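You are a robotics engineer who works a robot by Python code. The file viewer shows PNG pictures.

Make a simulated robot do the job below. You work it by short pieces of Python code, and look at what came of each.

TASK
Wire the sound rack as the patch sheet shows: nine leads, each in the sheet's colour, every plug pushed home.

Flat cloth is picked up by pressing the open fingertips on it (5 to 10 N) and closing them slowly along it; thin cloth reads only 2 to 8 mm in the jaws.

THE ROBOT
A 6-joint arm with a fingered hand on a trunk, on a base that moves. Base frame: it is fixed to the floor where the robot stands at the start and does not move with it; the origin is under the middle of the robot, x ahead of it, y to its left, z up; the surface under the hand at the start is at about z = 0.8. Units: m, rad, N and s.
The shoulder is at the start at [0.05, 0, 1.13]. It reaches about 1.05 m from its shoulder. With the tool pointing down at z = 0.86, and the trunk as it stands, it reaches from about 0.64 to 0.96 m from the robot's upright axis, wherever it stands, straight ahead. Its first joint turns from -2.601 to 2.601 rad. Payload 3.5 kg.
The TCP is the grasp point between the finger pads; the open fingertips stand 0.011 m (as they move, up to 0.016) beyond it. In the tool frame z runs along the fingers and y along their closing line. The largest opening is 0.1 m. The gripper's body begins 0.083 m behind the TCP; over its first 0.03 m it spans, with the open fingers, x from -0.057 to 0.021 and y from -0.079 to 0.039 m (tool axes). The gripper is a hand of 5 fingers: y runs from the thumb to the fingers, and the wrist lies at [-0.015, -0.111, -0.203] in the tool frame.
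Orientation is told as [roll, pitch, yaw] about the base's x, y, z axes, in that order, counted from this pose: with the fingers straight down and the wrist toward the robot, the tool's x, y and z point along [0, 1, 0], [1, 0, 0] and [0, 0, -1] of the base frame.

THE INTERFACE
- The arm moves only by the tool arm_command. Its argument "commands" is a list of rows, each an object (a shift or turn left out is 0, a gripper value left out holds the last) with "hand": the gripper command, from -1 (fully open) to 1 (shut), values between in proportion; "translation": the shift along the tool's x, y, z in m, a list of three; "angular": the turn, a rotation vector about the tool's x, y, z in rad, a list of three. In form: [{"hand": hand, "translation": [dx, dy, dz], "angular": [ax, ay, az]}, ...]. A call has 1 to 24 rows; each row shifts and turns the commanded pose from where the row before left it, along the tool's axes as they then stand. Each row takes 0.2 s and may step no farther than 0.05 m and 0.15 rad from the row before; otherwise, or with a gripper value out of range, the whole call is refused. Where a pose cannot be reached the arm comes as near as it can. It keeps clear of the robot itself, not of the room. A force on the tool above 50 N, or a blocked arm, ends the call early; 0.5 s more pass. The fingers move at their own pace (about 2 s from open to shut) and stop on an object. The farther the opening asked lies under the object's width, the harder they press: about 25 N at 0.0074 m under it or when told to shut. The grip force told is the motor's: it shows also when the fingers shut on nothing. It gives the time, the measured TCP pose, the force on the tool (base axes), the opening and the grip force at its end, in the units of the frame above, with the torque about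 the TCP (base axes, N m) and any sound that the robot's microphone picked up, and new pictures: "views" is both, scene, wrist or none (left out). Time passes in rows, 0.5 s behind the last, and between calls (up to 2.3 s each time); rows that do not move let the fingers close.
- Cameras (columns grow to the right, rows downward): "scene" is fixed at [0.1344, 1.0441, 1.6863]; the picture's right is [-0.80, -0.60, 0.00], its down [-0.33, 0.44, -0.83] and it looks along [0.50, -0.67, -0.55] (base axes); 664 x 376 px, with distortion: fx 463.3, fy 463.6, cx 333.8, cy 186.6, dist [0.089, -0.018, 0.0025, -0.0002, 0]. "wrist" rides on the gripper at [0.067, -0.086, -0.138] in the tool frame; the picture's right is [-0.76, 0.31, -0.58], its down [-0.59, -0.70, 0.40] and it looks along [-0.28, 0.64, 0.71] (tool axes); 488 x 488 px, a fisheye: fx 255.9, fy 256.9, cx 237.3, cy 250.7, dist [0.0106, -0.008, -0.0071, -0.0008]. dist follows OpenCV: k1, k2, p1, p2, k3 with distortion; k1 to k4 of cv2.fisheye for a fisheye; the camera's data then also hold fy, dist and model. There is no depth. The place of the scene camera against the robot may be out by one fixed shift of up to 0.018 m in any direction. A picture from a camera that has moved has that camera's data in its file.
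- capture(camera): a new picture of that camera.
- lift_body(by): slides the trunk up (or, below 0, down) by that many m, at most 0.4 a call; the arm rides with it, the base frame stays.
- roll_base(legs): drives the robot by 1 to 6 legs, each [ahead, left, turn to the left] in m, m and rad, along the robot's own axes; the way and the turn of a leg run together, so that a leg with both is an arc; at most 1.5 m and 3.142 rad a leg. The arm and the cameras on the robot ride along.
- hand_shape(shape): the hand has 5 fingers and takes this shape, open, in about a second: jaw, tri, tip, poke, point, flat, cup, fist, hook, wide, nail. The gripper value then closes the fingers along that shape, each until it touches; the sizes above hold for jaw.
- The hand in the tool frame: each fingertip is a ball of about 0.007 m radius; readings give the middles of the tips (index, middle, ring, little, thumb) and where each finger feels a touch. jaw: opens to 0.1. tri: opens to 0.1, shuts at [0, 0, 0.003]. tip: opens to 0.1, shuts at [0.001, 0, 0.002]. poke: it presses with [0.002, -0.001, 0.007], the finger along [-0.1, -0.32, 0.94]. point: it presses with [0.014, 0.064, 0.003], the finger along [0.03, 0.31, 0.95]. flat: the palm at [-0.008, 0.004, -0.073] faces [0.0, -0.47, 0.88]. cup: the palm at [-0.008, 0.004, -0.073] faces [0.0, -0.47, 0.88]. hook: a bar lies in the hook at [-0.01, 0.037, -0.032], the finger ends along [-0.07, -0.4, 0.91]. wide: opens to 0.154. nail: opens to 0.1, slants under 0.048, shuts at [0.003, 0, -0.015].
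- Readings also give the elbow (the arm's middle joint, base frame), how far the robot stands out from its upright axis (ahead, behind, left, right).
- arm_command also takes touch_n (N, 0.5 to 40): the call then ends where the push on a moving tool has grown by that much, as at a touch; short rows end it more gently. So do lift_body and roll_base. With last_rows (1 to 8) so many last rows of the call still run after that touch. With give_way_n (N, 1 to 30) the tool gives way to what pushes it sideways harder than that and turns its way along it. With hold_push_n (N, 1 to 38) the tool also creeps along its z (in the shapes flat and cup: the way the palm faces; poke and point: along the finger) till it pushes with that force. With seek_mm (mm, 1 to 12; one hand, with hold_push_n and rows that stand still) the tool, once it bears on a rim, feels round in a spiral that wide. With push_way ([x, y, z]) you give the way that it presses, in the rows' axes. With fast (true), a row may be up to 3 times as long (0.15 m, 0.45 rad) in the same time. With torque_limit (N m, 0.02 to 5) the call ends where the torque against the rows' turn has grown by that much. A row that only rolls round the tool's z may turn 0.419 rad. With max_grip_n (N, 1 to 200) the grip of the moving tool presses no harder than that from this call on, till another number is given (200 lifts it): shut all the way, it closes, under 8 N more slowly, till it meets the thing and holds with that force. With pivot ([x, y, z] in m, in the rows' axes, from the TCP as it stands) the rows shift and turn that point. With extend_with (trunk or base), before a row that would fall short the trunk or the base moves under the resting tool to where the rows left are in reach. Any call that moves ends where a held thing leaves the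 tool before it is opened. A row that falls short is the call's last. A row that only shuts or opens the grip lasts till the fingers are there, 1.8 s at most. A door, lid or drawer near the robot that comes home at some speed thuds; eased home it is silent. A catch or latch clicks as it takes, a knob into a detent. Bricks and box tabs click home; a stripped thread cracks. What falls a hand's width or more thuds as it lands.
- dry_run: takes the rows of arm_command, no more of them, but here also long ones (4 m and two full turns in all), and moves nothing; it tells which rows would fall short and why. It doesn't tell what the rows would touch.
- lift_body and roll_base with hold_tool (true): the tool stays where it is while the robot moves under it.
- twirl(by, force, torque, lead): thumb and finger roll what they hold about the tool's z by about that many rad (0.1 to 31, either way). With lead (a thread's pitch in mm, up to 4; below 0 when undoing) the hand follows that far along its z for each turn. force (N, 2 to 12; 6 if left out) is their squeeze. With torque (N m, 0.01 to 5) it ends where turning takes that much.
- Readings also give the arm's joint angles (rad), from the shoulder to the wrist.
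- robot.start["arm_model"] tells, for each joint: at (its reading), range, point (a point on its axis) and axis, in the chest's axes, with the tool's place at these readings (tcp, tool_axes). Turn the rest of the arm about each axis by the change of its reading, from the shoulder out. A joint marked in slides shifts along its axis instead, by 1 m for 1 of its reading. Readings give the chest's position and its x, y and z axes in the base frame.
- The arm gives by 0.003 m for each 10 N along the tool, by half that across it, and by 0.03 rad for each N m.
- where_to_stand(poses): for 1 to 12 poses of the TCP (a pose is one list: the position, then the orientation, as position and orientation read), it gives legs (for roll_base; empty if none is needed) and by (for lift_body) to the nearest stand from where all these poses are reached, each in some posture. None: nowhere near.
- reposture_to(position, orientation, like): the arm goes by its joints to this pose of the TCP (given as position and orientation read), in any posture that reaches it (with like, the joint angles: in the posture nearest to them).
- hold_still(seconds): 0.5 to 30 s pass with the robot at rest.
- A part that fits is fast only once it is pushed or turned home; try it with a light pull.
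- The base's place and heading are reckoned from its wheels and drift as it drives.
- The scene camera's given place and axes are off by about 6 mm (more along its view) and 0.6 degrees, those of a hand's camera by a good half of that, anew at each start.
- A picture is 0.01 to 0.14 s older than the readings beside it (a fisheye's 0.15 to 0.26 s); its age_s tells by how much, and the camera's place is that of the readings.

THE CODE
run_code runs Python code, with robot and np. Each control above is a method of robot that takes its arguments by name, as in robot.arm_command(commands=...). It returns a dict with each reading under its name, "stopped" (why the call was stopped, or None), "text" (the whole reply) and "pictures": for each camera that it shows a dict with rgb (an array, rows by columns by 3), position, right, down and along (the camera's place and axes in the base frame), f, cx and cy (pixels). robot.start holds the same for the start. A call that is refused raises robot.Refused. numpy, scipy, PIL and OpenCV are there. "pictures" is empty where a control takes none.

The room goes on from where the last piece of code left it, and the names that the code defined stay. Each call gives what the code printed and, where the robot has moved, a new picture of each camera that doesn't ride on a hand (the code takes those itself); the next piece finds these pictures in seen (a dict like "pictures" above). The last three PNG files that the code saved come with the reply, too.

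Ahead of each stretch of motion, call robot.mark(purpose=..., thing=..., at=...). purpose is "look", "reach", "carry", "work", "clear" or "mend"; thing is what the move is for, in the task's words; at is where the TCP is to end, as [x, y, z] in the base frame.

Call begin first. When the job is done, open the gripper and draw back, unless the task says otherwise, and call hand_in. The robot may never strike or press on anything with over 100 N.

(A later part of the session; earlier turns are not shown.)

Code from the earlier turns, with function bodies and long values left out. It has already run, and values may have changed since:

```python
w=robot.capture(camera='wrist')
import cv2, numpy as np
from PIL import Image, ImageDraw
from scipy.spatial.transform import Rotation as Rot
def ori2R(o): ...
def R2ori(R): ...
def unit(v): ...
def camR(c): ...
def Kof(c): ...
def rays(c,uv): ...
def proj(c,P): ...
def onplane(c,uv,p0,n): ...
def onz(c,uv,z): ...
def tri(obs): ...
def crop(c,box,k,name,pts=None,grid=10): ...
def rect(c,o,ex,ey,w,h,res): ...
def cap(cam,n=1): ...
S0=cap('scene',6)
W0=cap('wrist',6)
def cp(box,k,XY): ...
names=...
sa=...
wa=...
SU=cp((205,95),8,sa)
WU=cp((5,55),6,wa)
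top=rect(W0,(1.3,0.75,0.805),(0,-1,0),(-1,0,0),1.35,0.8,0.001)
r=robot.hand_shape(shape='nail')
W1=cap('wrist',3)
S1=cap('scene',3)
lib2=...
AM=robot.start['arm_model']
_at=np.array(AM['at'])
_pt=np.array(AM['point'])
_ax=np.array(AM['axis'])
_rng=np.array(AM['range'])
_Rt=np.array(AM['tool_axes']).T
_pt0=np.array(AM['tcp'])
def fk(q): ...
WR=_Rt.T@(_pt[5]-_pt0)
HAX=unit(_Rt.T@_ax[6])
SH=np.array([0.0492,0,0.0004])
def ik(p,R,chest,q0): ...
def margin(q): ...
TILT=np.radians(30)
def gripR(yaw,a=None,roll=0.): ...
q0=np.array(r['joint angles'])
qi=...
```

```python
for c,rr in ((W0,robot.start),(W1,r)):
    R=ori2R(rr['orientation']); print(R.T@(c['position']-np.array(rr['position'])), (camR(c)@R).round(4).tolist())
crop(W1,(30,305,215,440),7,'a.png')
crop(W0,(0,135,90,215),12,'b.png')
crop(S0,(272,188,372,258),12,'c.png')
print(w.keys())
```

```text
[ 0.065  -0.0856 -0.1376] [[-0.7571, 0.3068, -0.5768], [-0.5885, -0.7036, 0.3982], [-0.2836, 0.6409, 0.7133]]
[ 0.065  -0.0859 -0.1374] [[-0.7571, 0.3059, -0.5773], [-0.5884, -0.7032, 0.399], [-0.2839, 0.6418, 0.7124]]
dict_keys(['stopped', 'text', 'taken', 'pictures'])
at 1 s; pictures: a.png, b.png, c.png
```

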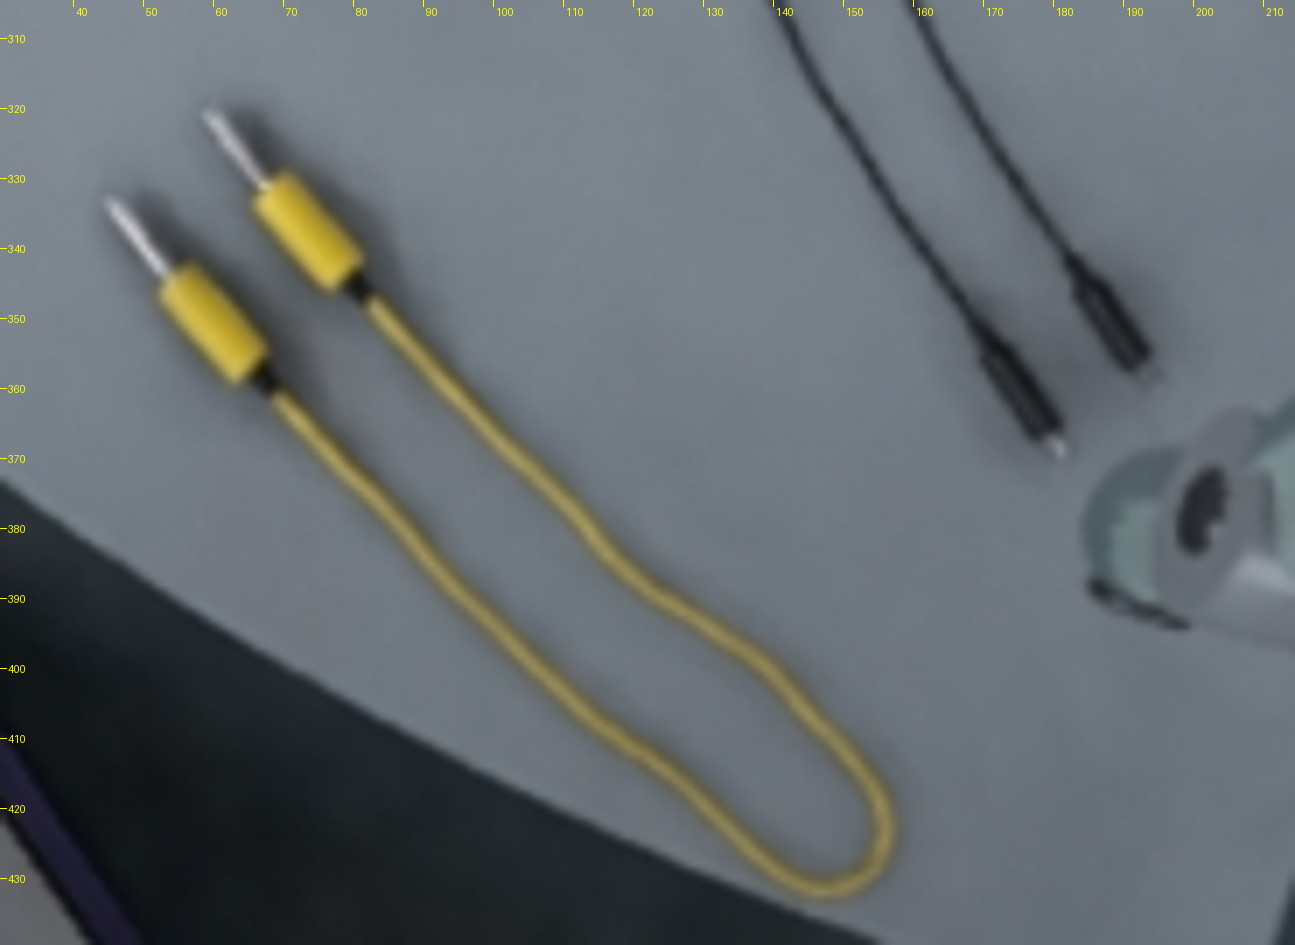

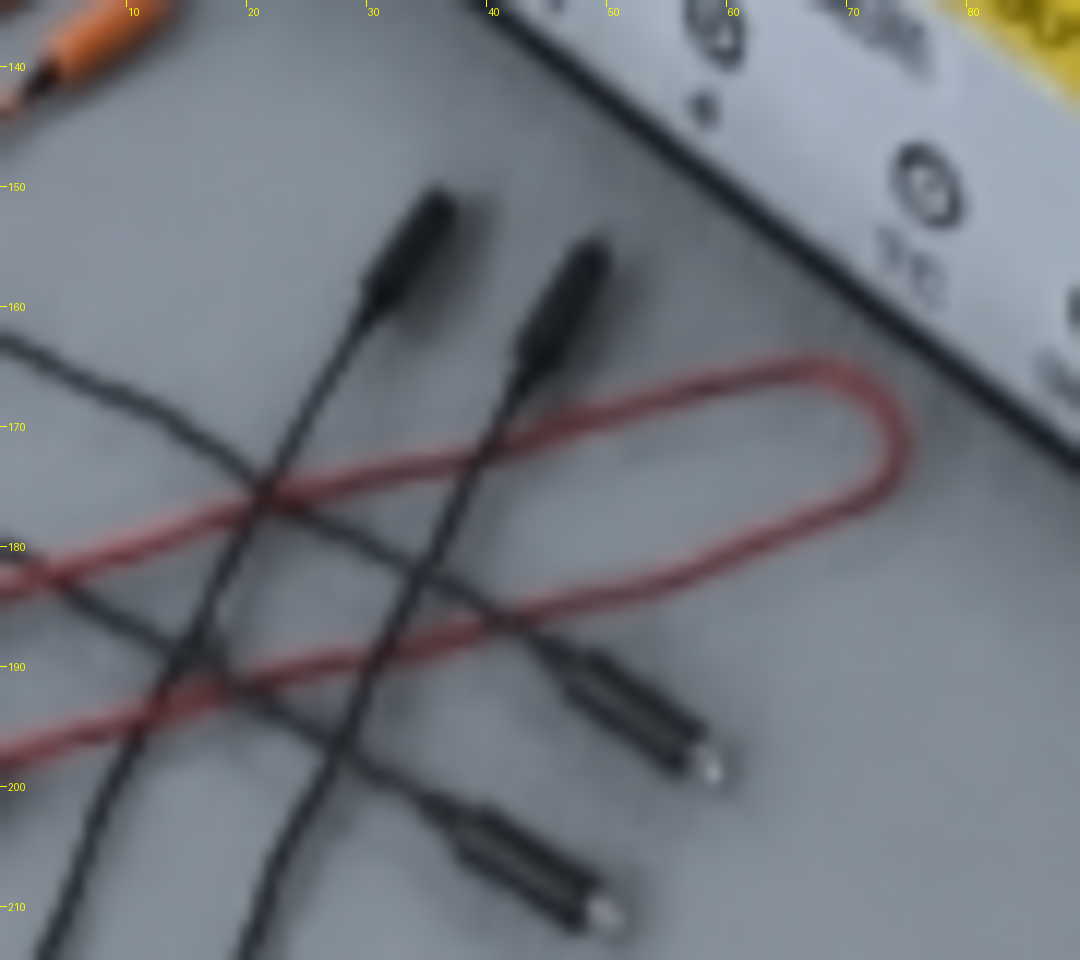

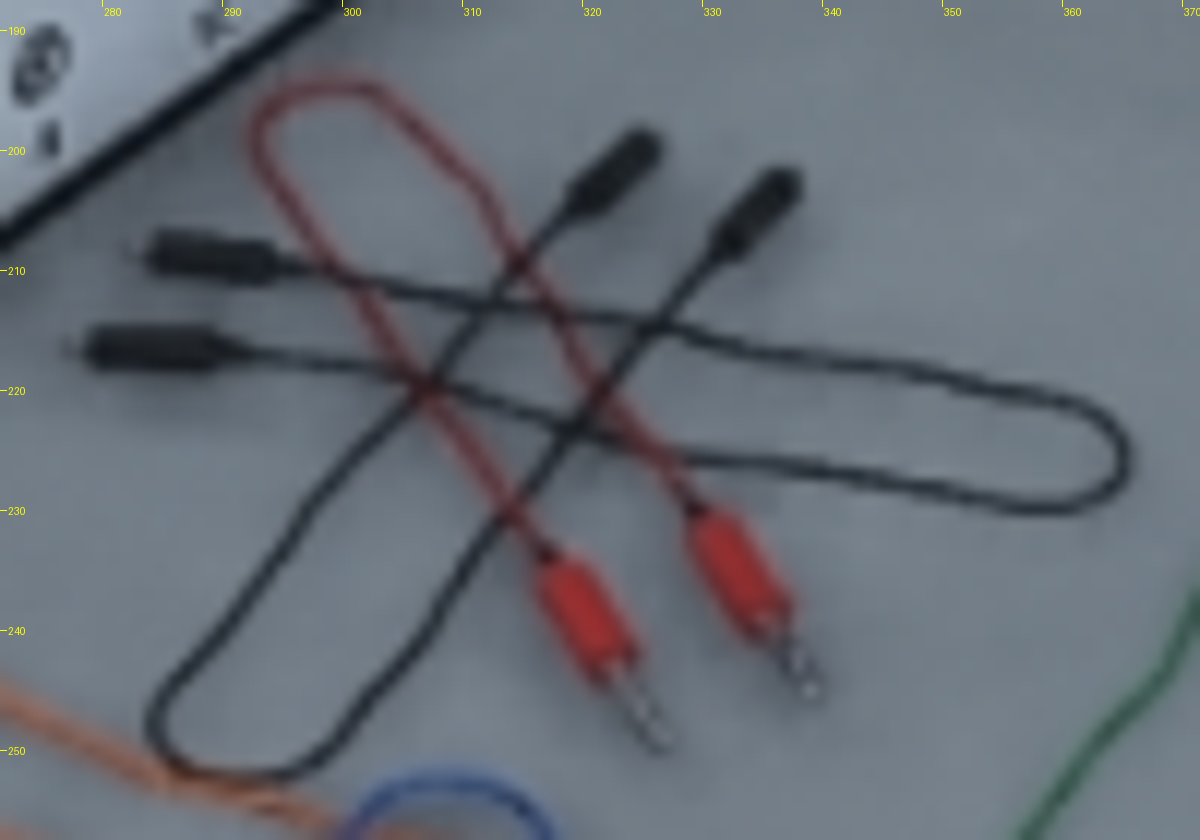

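```python
b=(30,305)
for nm,XY in dict(near=[(990,345),(1052,440)],far=[(1085,280),(1142,366)],yel=[(272,187),(346,275),(208,112)]).items():
    P=onz(W1,cp(b,7,XY),0.812); d=P[1]-P[0]; print(nm,P,np.degrees(np.arctan2(d[1],d[0])),np.linalg.norm(d))
qb2=np.array([0.3,1.26,0,0.28,2.6,1.9,0.2])
for base in [(0.16,0.0),(0.18,0.0),(0.18,-0.03),(0.18,0.03)]:
  for h in (1.17,1.21):
    ch=[base[0],base[1],h]
    print(base,h)
    for p,yaw in (([0.742,-0.348,0.812],-121),([0.777,-0.366,0.812],-121),([0.975,-0.054,0.86],0)):
        q=ik(p,gripR(np.radians(yaw)),ch,qb2 if yaw else [0,1.3,0,.2,2.3,1.1,-0.9]); print('   ',q,margin(q).min().round(3))
```

```text
near [[ 0.7482 -0.3318  0.812 ]
 [ 0.7308 -0.363   0.812 ]] -119.06598838355005 0.03569218235105691
far [[ 0.7827 -0.3511  0.812 ]
 [ 0.7669 -0.3807  0.812 ]] -118.1430164335042 0.033560686659715136
yel [[ 0.6708 -0.1248  0.812 ]
 [ 0.6623 -0.1552  0.812 ]
 [ 0.6771 -0.0982  0.812 ]] -105.5051191942845 0.031553282139691205
(0.16, 0.0) 1.17
    [0.4205 1.3233 0.     0.2963 2.7687 2.0455 0.2539] -0.038
    [0.4232 1.3351 0.     0.3345 2.7645 2.0556 0.2463] -0.048
    [-0.0877  1.3567  0.      0.1892  2.3308  1.066  -1.0016] 0.142
(0.16, 0.0) 1.21
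    [0.4205 1.274  0.     0.3071 2.7773 1.9995 0.2737] 0.008
    [0.4232 1.2879 0.     0.3447 2.7731 2.0116 0.2655] -0.013
    [-0.0877  1.299   0.      0.1988  2.3063  1.0269 -0.9528] 0.133
(0.18, 0.0) 1.17
    [0.4316 1.3174 0.     0.2787 2.7619 2.0361 0.2451] -0.029
    [0.4338 1.3298 0.     0.3168 2.758  2.0468 0.2377] -0.04
    [-0.0904  1.3501  0.      0.1697  2.3277  1.0635 -0.9941] 0.162
(0.18, 0.0) 1.21
    [0.4316 1.2671 0.     0.2897 2.7706 1.9892 0.2655] 0.018
    [0.4338 1.2816 0.     0.3273 2.7667 2.002  0.2575] 0.004
    [-0.0904  1.2909  0.      0.1796  2.3024  1.0234 -0.9437] 0.152
(0.18, -0.03) 1.17
    [0.3938 1.3133 0.     0.267  2.7895 2.0453 0.2849] -0.038
    [0.398  1.3261 0.     0.305  2.7841 2.0559 0.2757] -0.049
    [-0.1373  1.3513  0.      0.173   2.3217  1.0977 -0.9595] 0.159
(0.18, -0.03) 1.21
    [0.3938 1.2623 0.     0.2782 2.798  1.9974 0.3043] 0.01
    [0.398  1.2773 0.     0.3157 2.7926 2.0101 0.2946] -0.003
    [-0.1373  1.2924  0.      0.1829  2.2983  1.058  -0.9101] 0.149
(0.18, 0.03) 1.17
    [0.468  1.3216 0.     0.2913 2.7358 2.0265 0.2068] -0.019
    [0.4684 1.3336 0.     0.3295 2.7332 2.0373 0.2012] -0.03
    [-0.0431  1.3495  0.      0.1678  2.3355  1.0296 -1.0303] 0.164
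(0.18, 0.03) 1.21
    [0.468  1.272  0.     0.3021 2.7448 1.9808 0.2282] 0.026
    [0.4684 1.2862 0.     0.3398 2.7421 1.9937 0.2219] -0.008
    [-0.0431  1.2901  0.      0.1777  2.3082  0.9891 -0.979 ] 0.154
at 1 s; pictures: none, as the robot has not moved
```

```python
LOG=[]; VIEWS={}
def show(r):
    global last
    last=r; LOG.append({k:v for k,v in r.items() if k!='pictures'})
    print('t',r['time'],'stop:',r['stopped'],'| p',r['position'],'o',r['orientation'],'F',r['contact_force'],'T',r['wrist_torque'],'open',r['opening'],'grip',r['finger_force'],'\n   q',r['joint angles'],'chest',r['chest position'])
    skip=('time','position','orientation','contact_force','wrist_torque','opening','finger_force','shape','fingertips','joint angles','elbow','trunk travel','robot x','stands out','chest ')
    for l in r['text'].split('\n'):
        if not l.startswith(skip): print('   >>',l)
    return r
robot.mark(purpose='reach',thing='black lead plug',at=[0.775,-0.366,0.93])
show(robot.roll_base(legs=[[0.18,0.01,0]])); print(last['robot x, y, heading'],last['stands out'])
VIEWS['w2']=cap('wrist',3)
show(robot.lift_body(by=0.08))
show(robot.hand_shape(shape='tip')); print(last['fingertips'],last['chest axes'])
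VIEWS['w3']=cap('wrist',3)
c=VIEWS['w3'];R=ori2R(last['orientation']); print(R.T@(c['position']-np.array(last['position'])))
crop(VIEWS['w2'],(0,0,488,488),2,'a.png',grid=50)
```

```text
t 2.8 stop: None | p [0.8795, -0.2202, 1.2068] o [0.0, 0.002, -0.002] F [0.1, -0.1, 0.3] T [-0.02, 0.0, -0.01] open 0.0999 grip 0.1 
   q [0.424, 2.011, 0.0, 0.182, 0.253, -1.414, -0.386] chest [0.1752, 0.0126, 1.1297]
[0.172, 0.0105, 0.0] [0.772, 0.331, 0.31, 0.31]
t 4.3 stop: None | p [0.8806, -0.2199, 1.2869] o [0.0, 0.002, -0.002] F [0.2, 0.4, -0.2] T [0.02, 0.03, -0.01] open 0.0999 grip 0.1 
   q [0.422, 2.012, 0.0, 0.182, 0.253, -1.415, -0.386] chest [0.1739, 0.0124, 1.2087]
t 5.2 stop: None | p [0.8806, -0.2202, 1.2872] o [0.0, 0.002, -0.002] F [-0.3, 1.2, 0.1] T [-0.01, -0.03, 0.02] open 0.0999 grip 0.1 
   q [0.424, 2.012, 0.0, 0.182, 0.253, -1.415, -0.386] chest [0.1739, 0.0123, 1.2087]
[[0.0013, 0.0554, 0.0006], [-0.0088, -0.0124, -0.0316], [-0.0243, -0.0172, -0.041], [-0.0336, -0.0164, -0.0474], [-0.0003, -0.0574, 0.0028]] [[1.0, -0.0018, -0.0008], [0.0018, 1.0, -0.0001], [0.0008, 0.0001, 1.0]]
[ 0.0663 -0.0875 -0.1386]
at 5 s; pictures: scene, a.png
```

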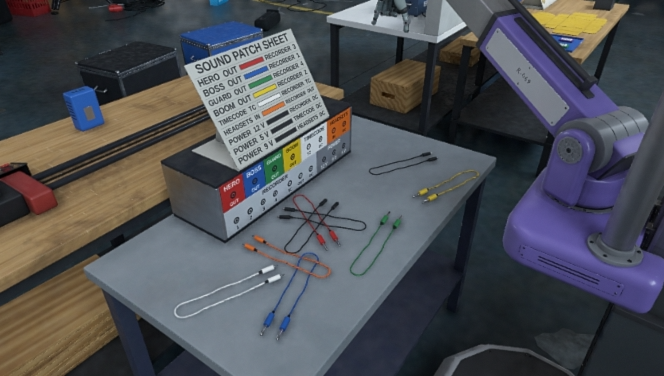

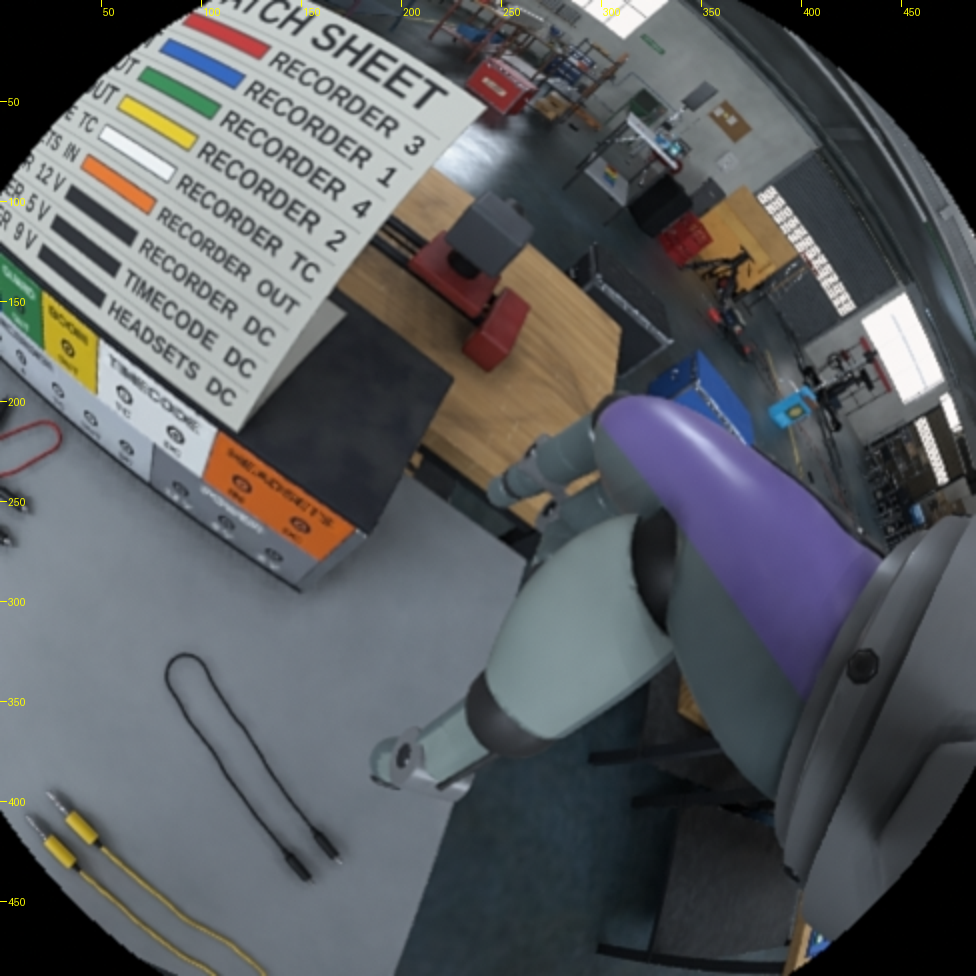

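```python
crop(VIEWS['w2'],(10,385,190,450),7,'a.png')
crop(VIEWS['w2'],(0,140,195,305),7,'b.png')
```

```text
at 5 s; pictures: a.png, b.png
```

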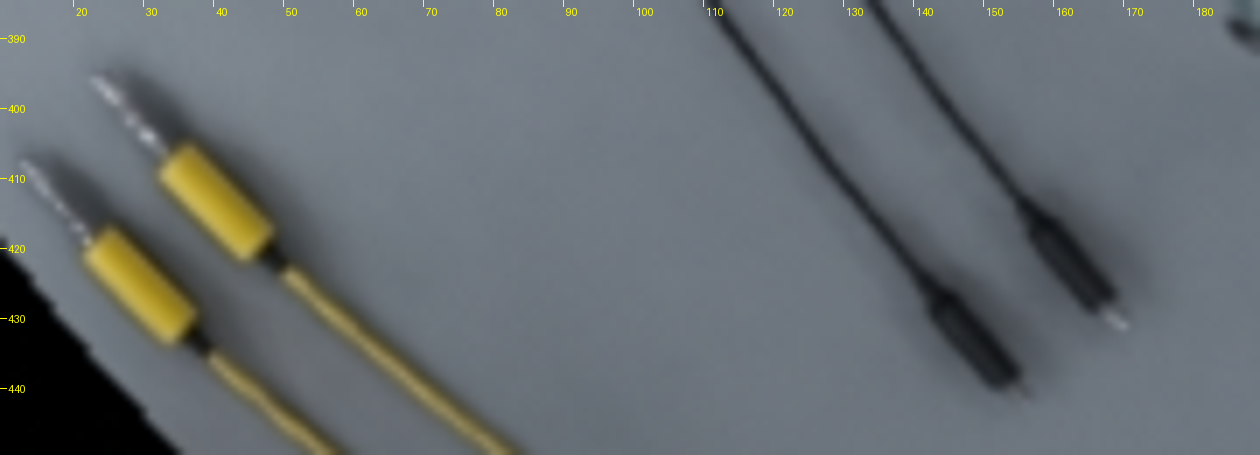

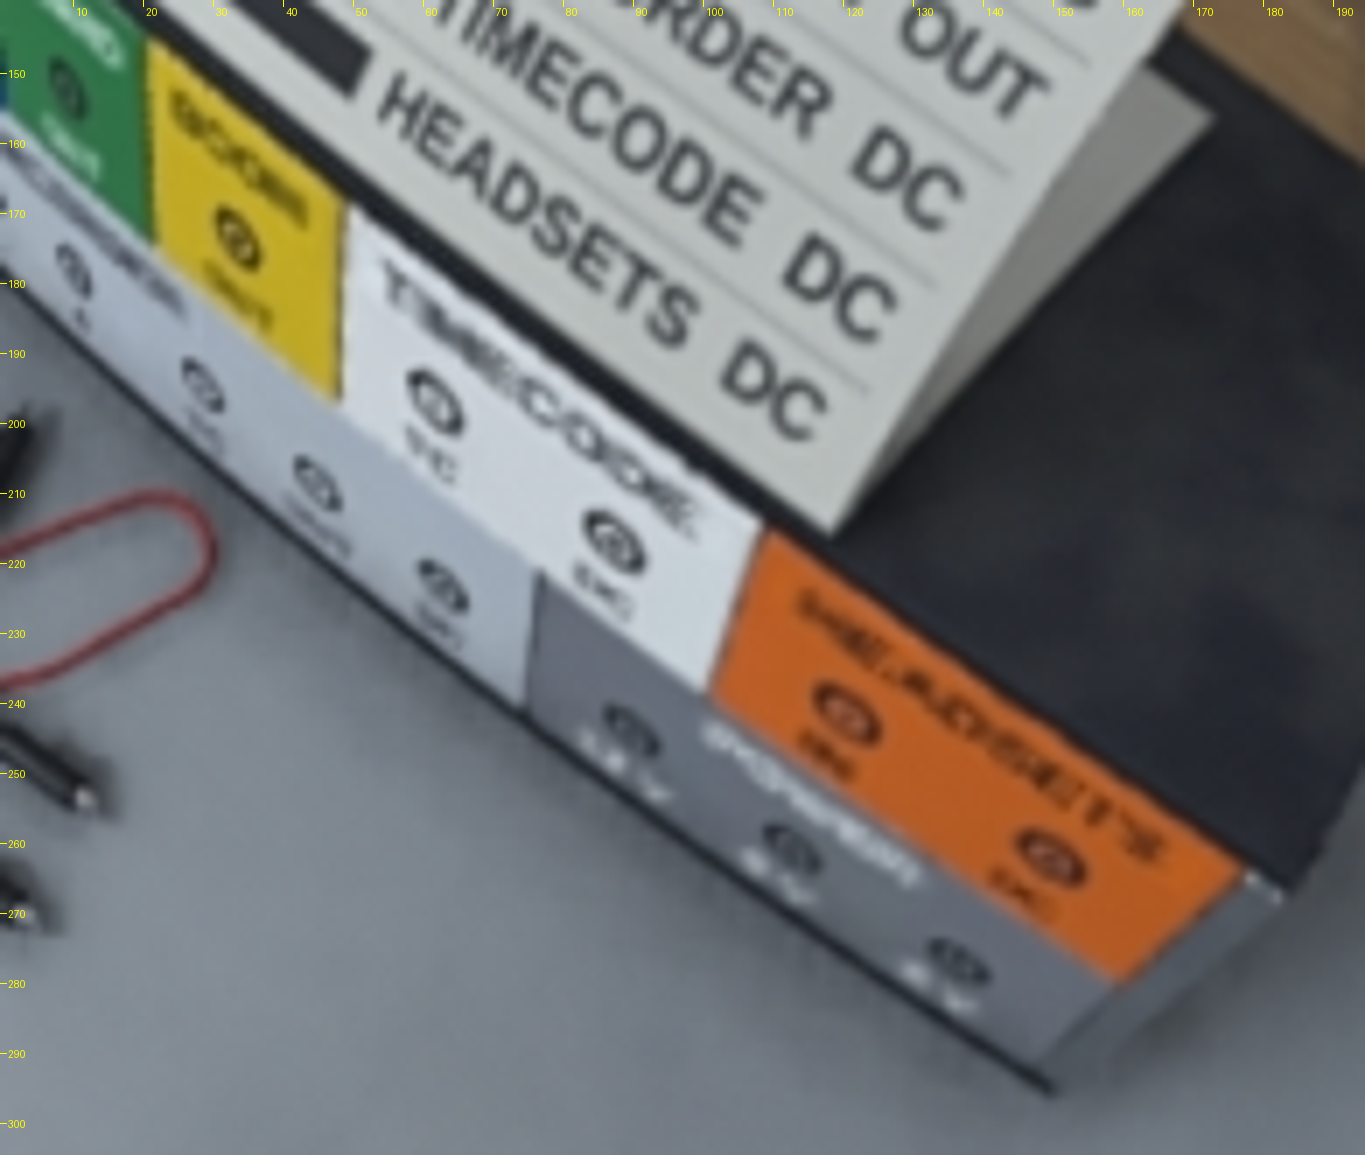

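```python
W2=VIEWS['w2']
for nm,a,b_ in [('near',(1020,391),(974,340)),('far',(1112,323),(1070,264)),('y1',(308,231),(216,203)),('y2',(213,322),(139,286))]:
    print(nm,tri([(W1,cp((30,305),7,a)),(W2,cp((10,385),7,b_))]))
w2s={'GUARD':(68,89),'BOOM':(237,239),'T_TC':(435,402),'T_DC':(615,542),'H_IN':(846,713),'H_DC':(1050,857),'R4':(73,270),'R_TC':(203,385),'R_OUT':(317,483),'R_DC':(442,587),'P12':(631,731),'P5':(791,848),'P9':(958,962)}
for n,XY in w2s.items(): print(n,tri([(W0,WU[names.index(n)]),(W2,cp((0,140),7,XY))]))
print(tri([(W0,cp((5,55),6,(1052,1110))),(W2,cp((0,140),7,(1052,1092)))]))
ch=last['chest position']
for a in (30,28):
  for roll in (0,-4,4):
    for z in (0.812,0.93):
        q=ik([0.775,-0.366,z],gripR(np.radians(-118),np.radians(a),np.radians(roll)),ch,qb2); print(a,roll,z,q,margin(q))
```

```text
near (array([ 0.7407, -0.3473,  0.808 ]), [array([-0.3, -0.2]), array([0.3, 0.2])])
far (array([ 0.7753, -0.3652,  0.8091]), [array([-0.5, -0.2]), array([0.5, 0.2])])
y1 (array([ 0.6666, -0.1389,  0.8089]), [array([-0.4, -0.2]), array([0.4, 0.1])])
y2 (array([ 0.6284, -0.1288,  0.8091]), [array([-0.4, -0.2]), array([0.4, 0.2])])
GUARD (array([1.0018, 0.1988, 0.9352]), [array([-0.3, -0.1]), array([0.3, 0.1])])
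BOOM (array([1.004 , 0.1139, 0.9353]), [array([-0.3, -0. ]), array([0.3, 0. ])])
T_TC (array([1.0053, 0.032 , 0.9375]), [array([-0.3, -0.1]), array([0.3, 0. ])])
T_DC (array([ 1.0068, -0.032 ,  0.9383]), [array([-0.2, -0.1]), array([0.2, 0. ])])
H_IN (array([ 1.009 , -0.1072,  0.9383]), [array([-0.3, -0.1]), array([0.3, 0.1])])
H_DC (array([ 1.0101, -0.1707,  0.9395]), [array([-0.3, -0.2]), array([0.4, 0.2])])
R4 (array([1.0014, 0.2072, 0.8464]), [array([-0.4, -0.1]), array([0.4, 0. ])])
R_TC (array([1.0039, 0.1366, 0.8468]), [array([-0.3,  0. ]), array([ 0.3, -0.1])])
R_OUT (array([1.0048, 0.081 , 0.848 ]), [array([-0.3,  0. ]), array([ 0.2, -0. ])])
R_DC (array([1.0048, 0.0252, 0.8503]), [array([-0.3, -0. ]), array([0.2, 0. ])])
P12 (array([ 1.0071, -0.0494,  0.8506]), [array([-0.3, -0.1]), array([0.3, 0.1])])
P5 (array([ 1.0079, -0.1092,  0.8523]), [array([-0.3, -0.2]), array([0.4, 0.2])])
P9 (array([ 1.0104, -0.1686,  0.8515]), [array([-0.3, -0.1]), array([0.2, 0.1])])
(array([ 1.0102, -0.2181,  0.8104]), [array([-0.5, -0.3]), array([0.6, 0.3])])
30 0 0.812 [0.4378 1.2844 0.     0.3302 2.7278 1.9838 0.2016] [2.1278 0.6211 0.0014 0.1345 0.0234 2.8004]
30 0 0.93 [0.4378 1.4291 0.     0.305  2.6965 2.1153 0.1337] [ 2.1278  0.7658  0.0266  0.1659 -0.1082  2.8682]
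30 -4 0.812 [0.4386 1.2788 0.     0.3435 2.7179 2.0417 0.171 ] [ 2.1271  0.6155 -0.0119  0.1444 -0.0345  2.8309]
30 -4 0.93 [0.4386 1.4209 0.     0.3175 2.6818 2.1702 0.1004] [ 2.1271  0.7577  0.0141  0.1805 -0.1631  2.9015]
30 4 0.812 [0.437  1.289  0.     0.3166 2.7357 1.9247 0.2313] [2.1286 0.6257 0.015  0.1267 0.0824 2.7707]
30 4 0.93 [0.437  1.4363 0.     0.2921 2.7088 2.0593 0.1656] [ 2.1286  0.7731  0.0395  0.1536 -0.0522  2.8364]
28 0 0.812 [0.4455 1.2889 0.     0.3288 2.7518 1.9797 0.1832] [2.1202 0.6256 0.0028 0.1106 0.0274 2.8188]
28 0 0.93 [0.4455 1.4339 0.     0.3042 2.7223 2.1131 0.119 ] [ 2.1202  0.7707  0.0274  0.14   -0.1059  2.8829]
28 -4 0.812 [0.4461 1.2833 0.     0.3424 2.7423 2.0384 0.1545] [ 2.1195  0.6201 -0.0108  0.12   -0.0313  2.8475]
28 -4 0.93 [0.4461 1.4258 0.     0.317  2.7083 2.1687 0.0877] [ 2.1195  0.7625  0.0146  0.1541 -0.1616  2.9143]
28 4 0.812 [0.4448 1.2935 0.     0.315  2.7594 1.9199 0.2111] [2.1209 0.6302 0.0166 0.103  0.0872 2.7909]
28 4 0.93 [0.4448 1.4412 0.     0.2911 2.7341 2.0563 0.149 ] [ 2.1209  0.7779  0.0405  0.1282 -0.0492  2.853 ]
at 5 s; pictures: none, as the robot has not moved
```

```python
Rg=gripR(np.radians(-116),np.radians(28),np.radians(12)); pg=[0.778,-0.362,0.905]
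ql=ik(pg,Rg,ch,qb2); print(ql,margin(ql))
robot.mark(purpose='reach',thing='black lead plug',at=[0.775,-0.365,0.81])
try:
    show(robot.reposture_to(position=pg,orientation=list(R2ori(Rg)),like=list(ql)))
except robot.Refused as e: print('refused',e)
VIEWS['w4']=cap('wrist',3)
c=VIEWS['w4'];R=ori2R(last['orientation']); print(R.T@(c['position']-np.array(last['position'])),(camR(c)@R).round(4).tolist())
crop(c,(0,0,488,488),2,'a.png',grid=50)
```

```text
[0.433  1.4189 0.     0.2646 2.7449 1.8987 0.1956] [2.1327 0.7557 0.067  0.1174 0.1085 2.8064]
t 10.1 stop: None | p [0.7776, -0.3613, 0.9058] o [0.492, 0.21, 2.694] F [-0.2, 0.1, 0.8] T [-0.01, 0.03, -0.01] open 0.0993 grip 0.0 
   q [0.429, 1.421, 0.0, 0.262, 2.74, 1.897, 0.194] chest [0.1741, 0.0121, 1.2087]
[ 0.0662 -0.0878 -0.1372] [[-0.7579, 0.3064, -0.576], [-0.5878, -0.7039, 0.3988], [-0.2832, 0.6408, 0.7135]]
at 10 s; pictures: scene, a.png
```

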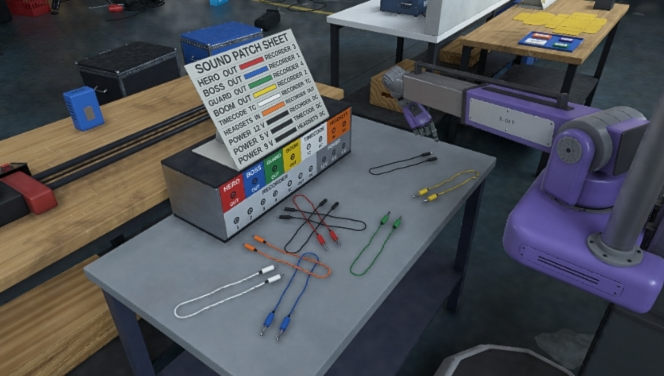

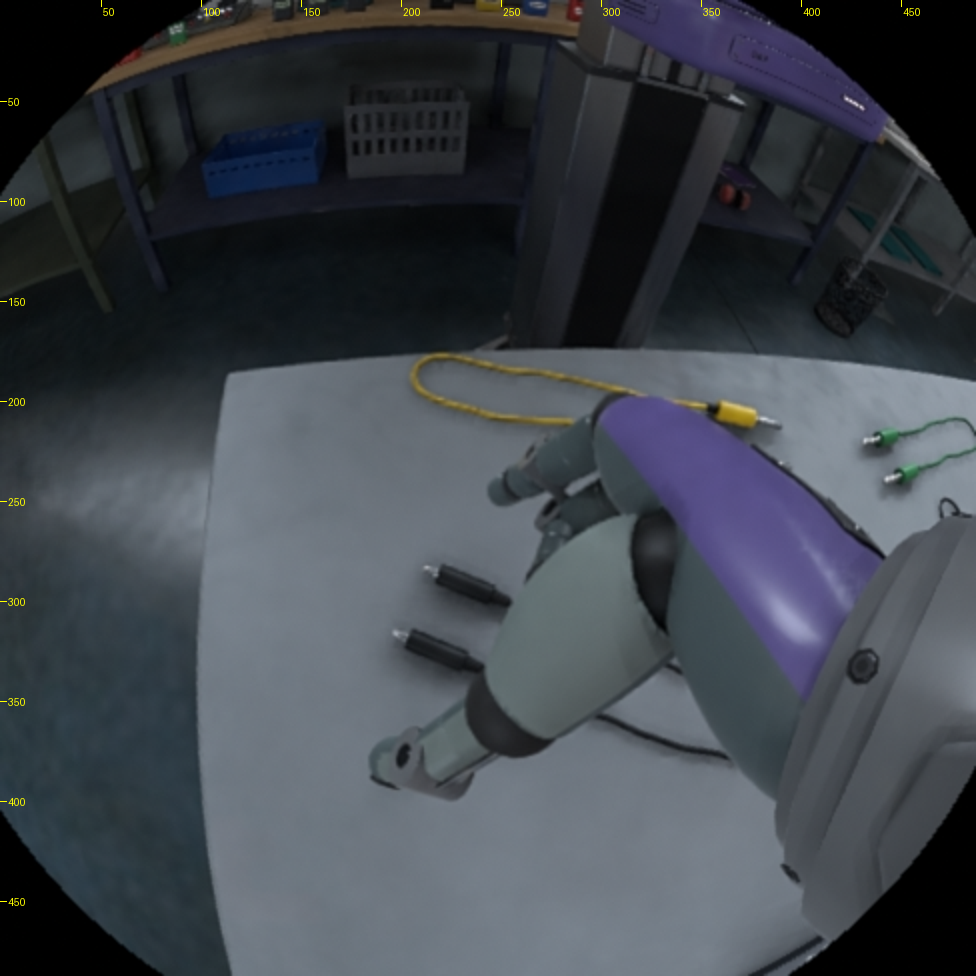

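```python
W4=VIEWS['w4']
tips=np.array(last['fingertips']); P=np.array(last['position'])+tips@ori2R(last['orientation']).T
print(tips,proj(W4,P))
crop(W4,(180,225,280,405),7,'a.png',pts=proj(W4,P))
crop(W4,(190,272,260,342),16,'b.png')
crop(W4,(340,190,480,260),9,'c.png')
```

```text
[[ 0.0013  0.0554  0.0006]
 [-0.0088 -0.0124 -0.0316]
 [-0.0243 -0.0172 -0.041 ]
 [-0.0336 -0.0164 -0.0474]
 [-0.0003 -0.0574  0.0028]] [[254.0796 241.2097]
 [270.3456 308.1421]
 [298.279  324.2883]
 [316.9728 327.8988]
 [201.8213 375.8012]]
at 10 s; pictures: a.png, b.png, c.png
```

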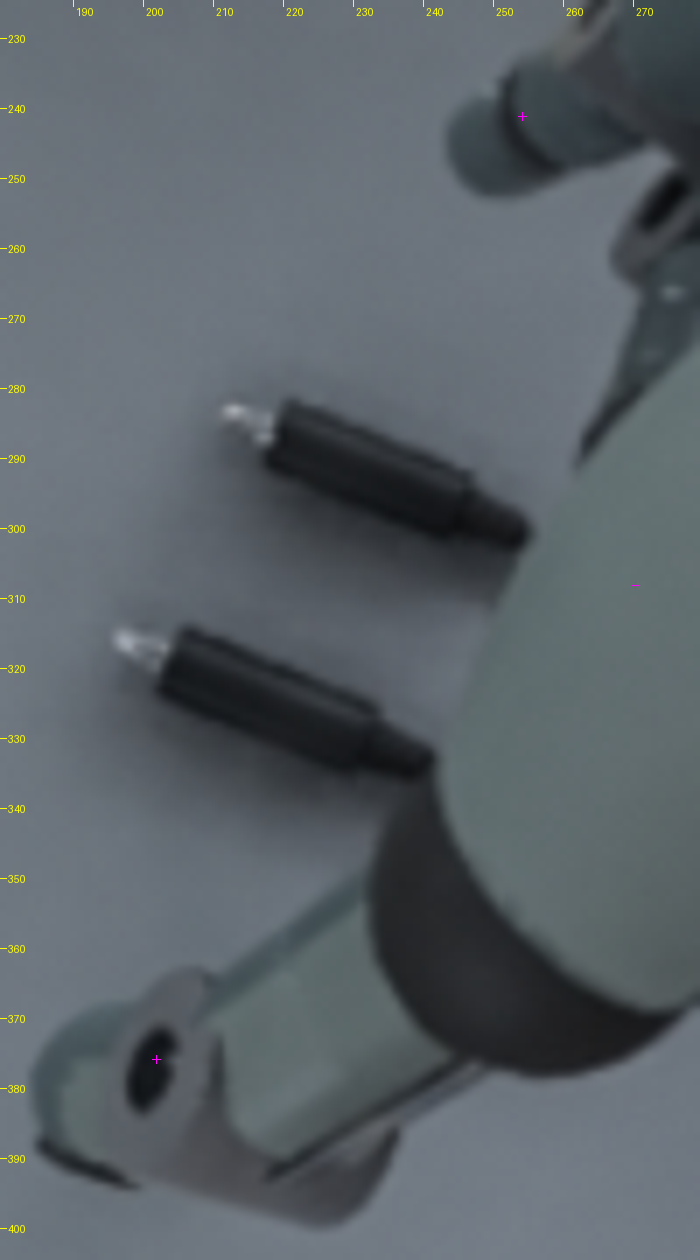

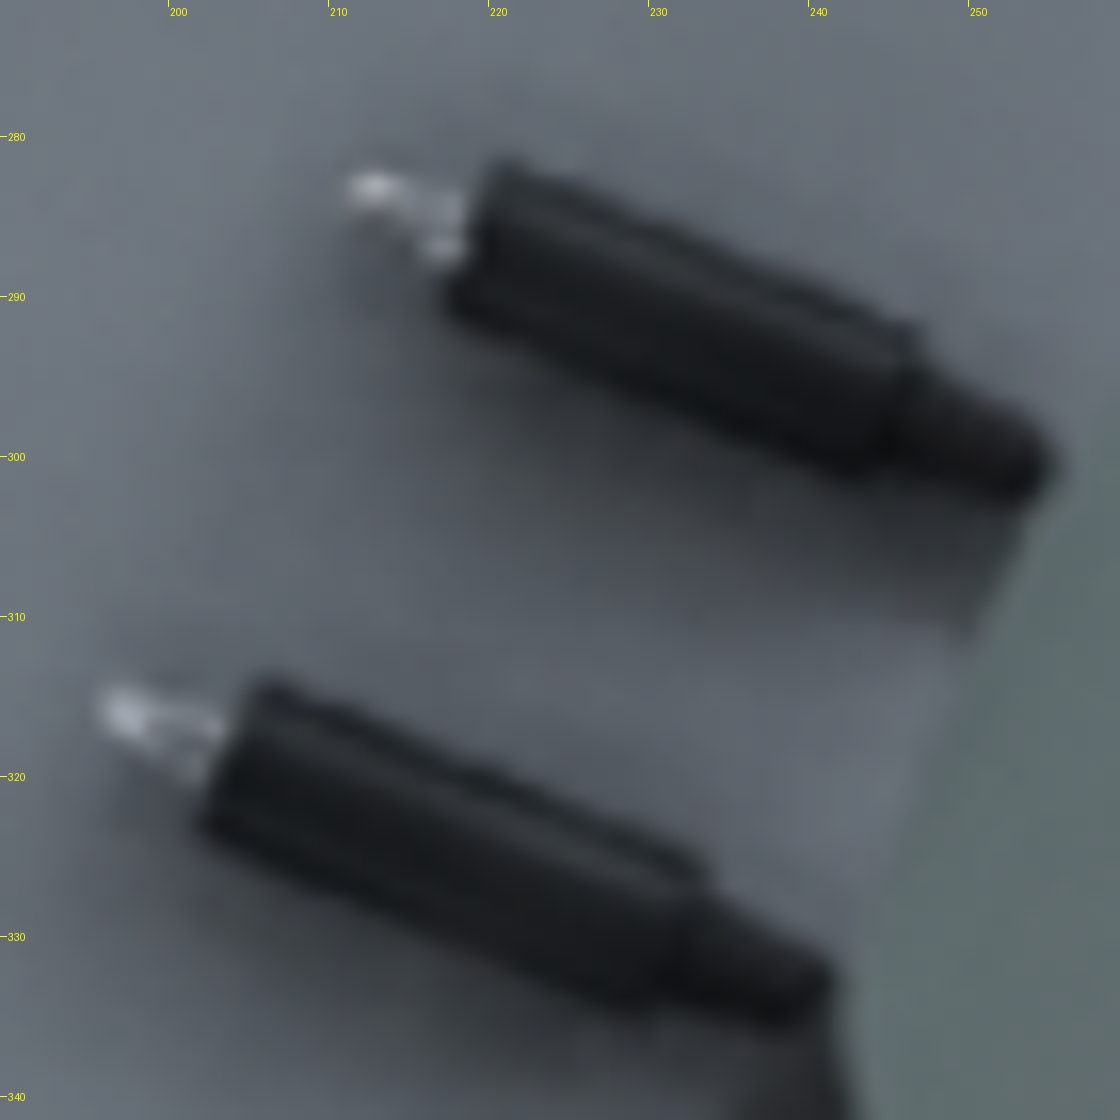

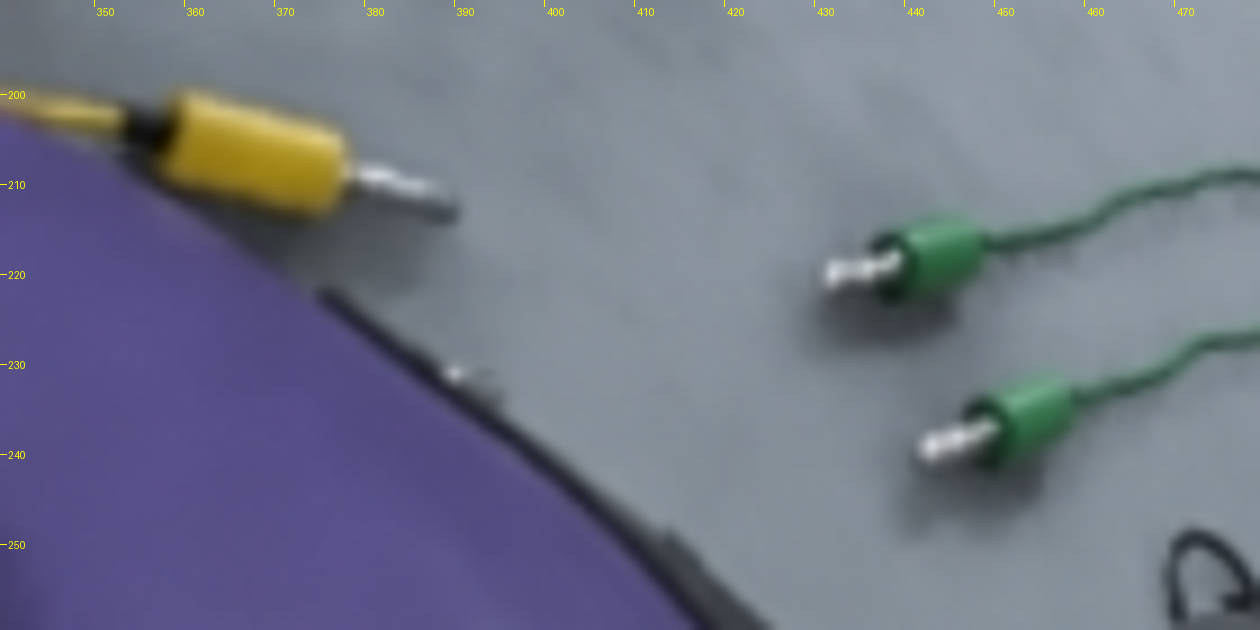

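```python
W3=VIEWS['w3']
crop(W3,(0,170,215,460),5,'a.png')
crop(W0,(0,250,220,460),6,'b.png')
crop(S0,(360,140,500,235),10,'c.png')
```

```text
at 10 s; pictures: a.png, b.png, c.png
```

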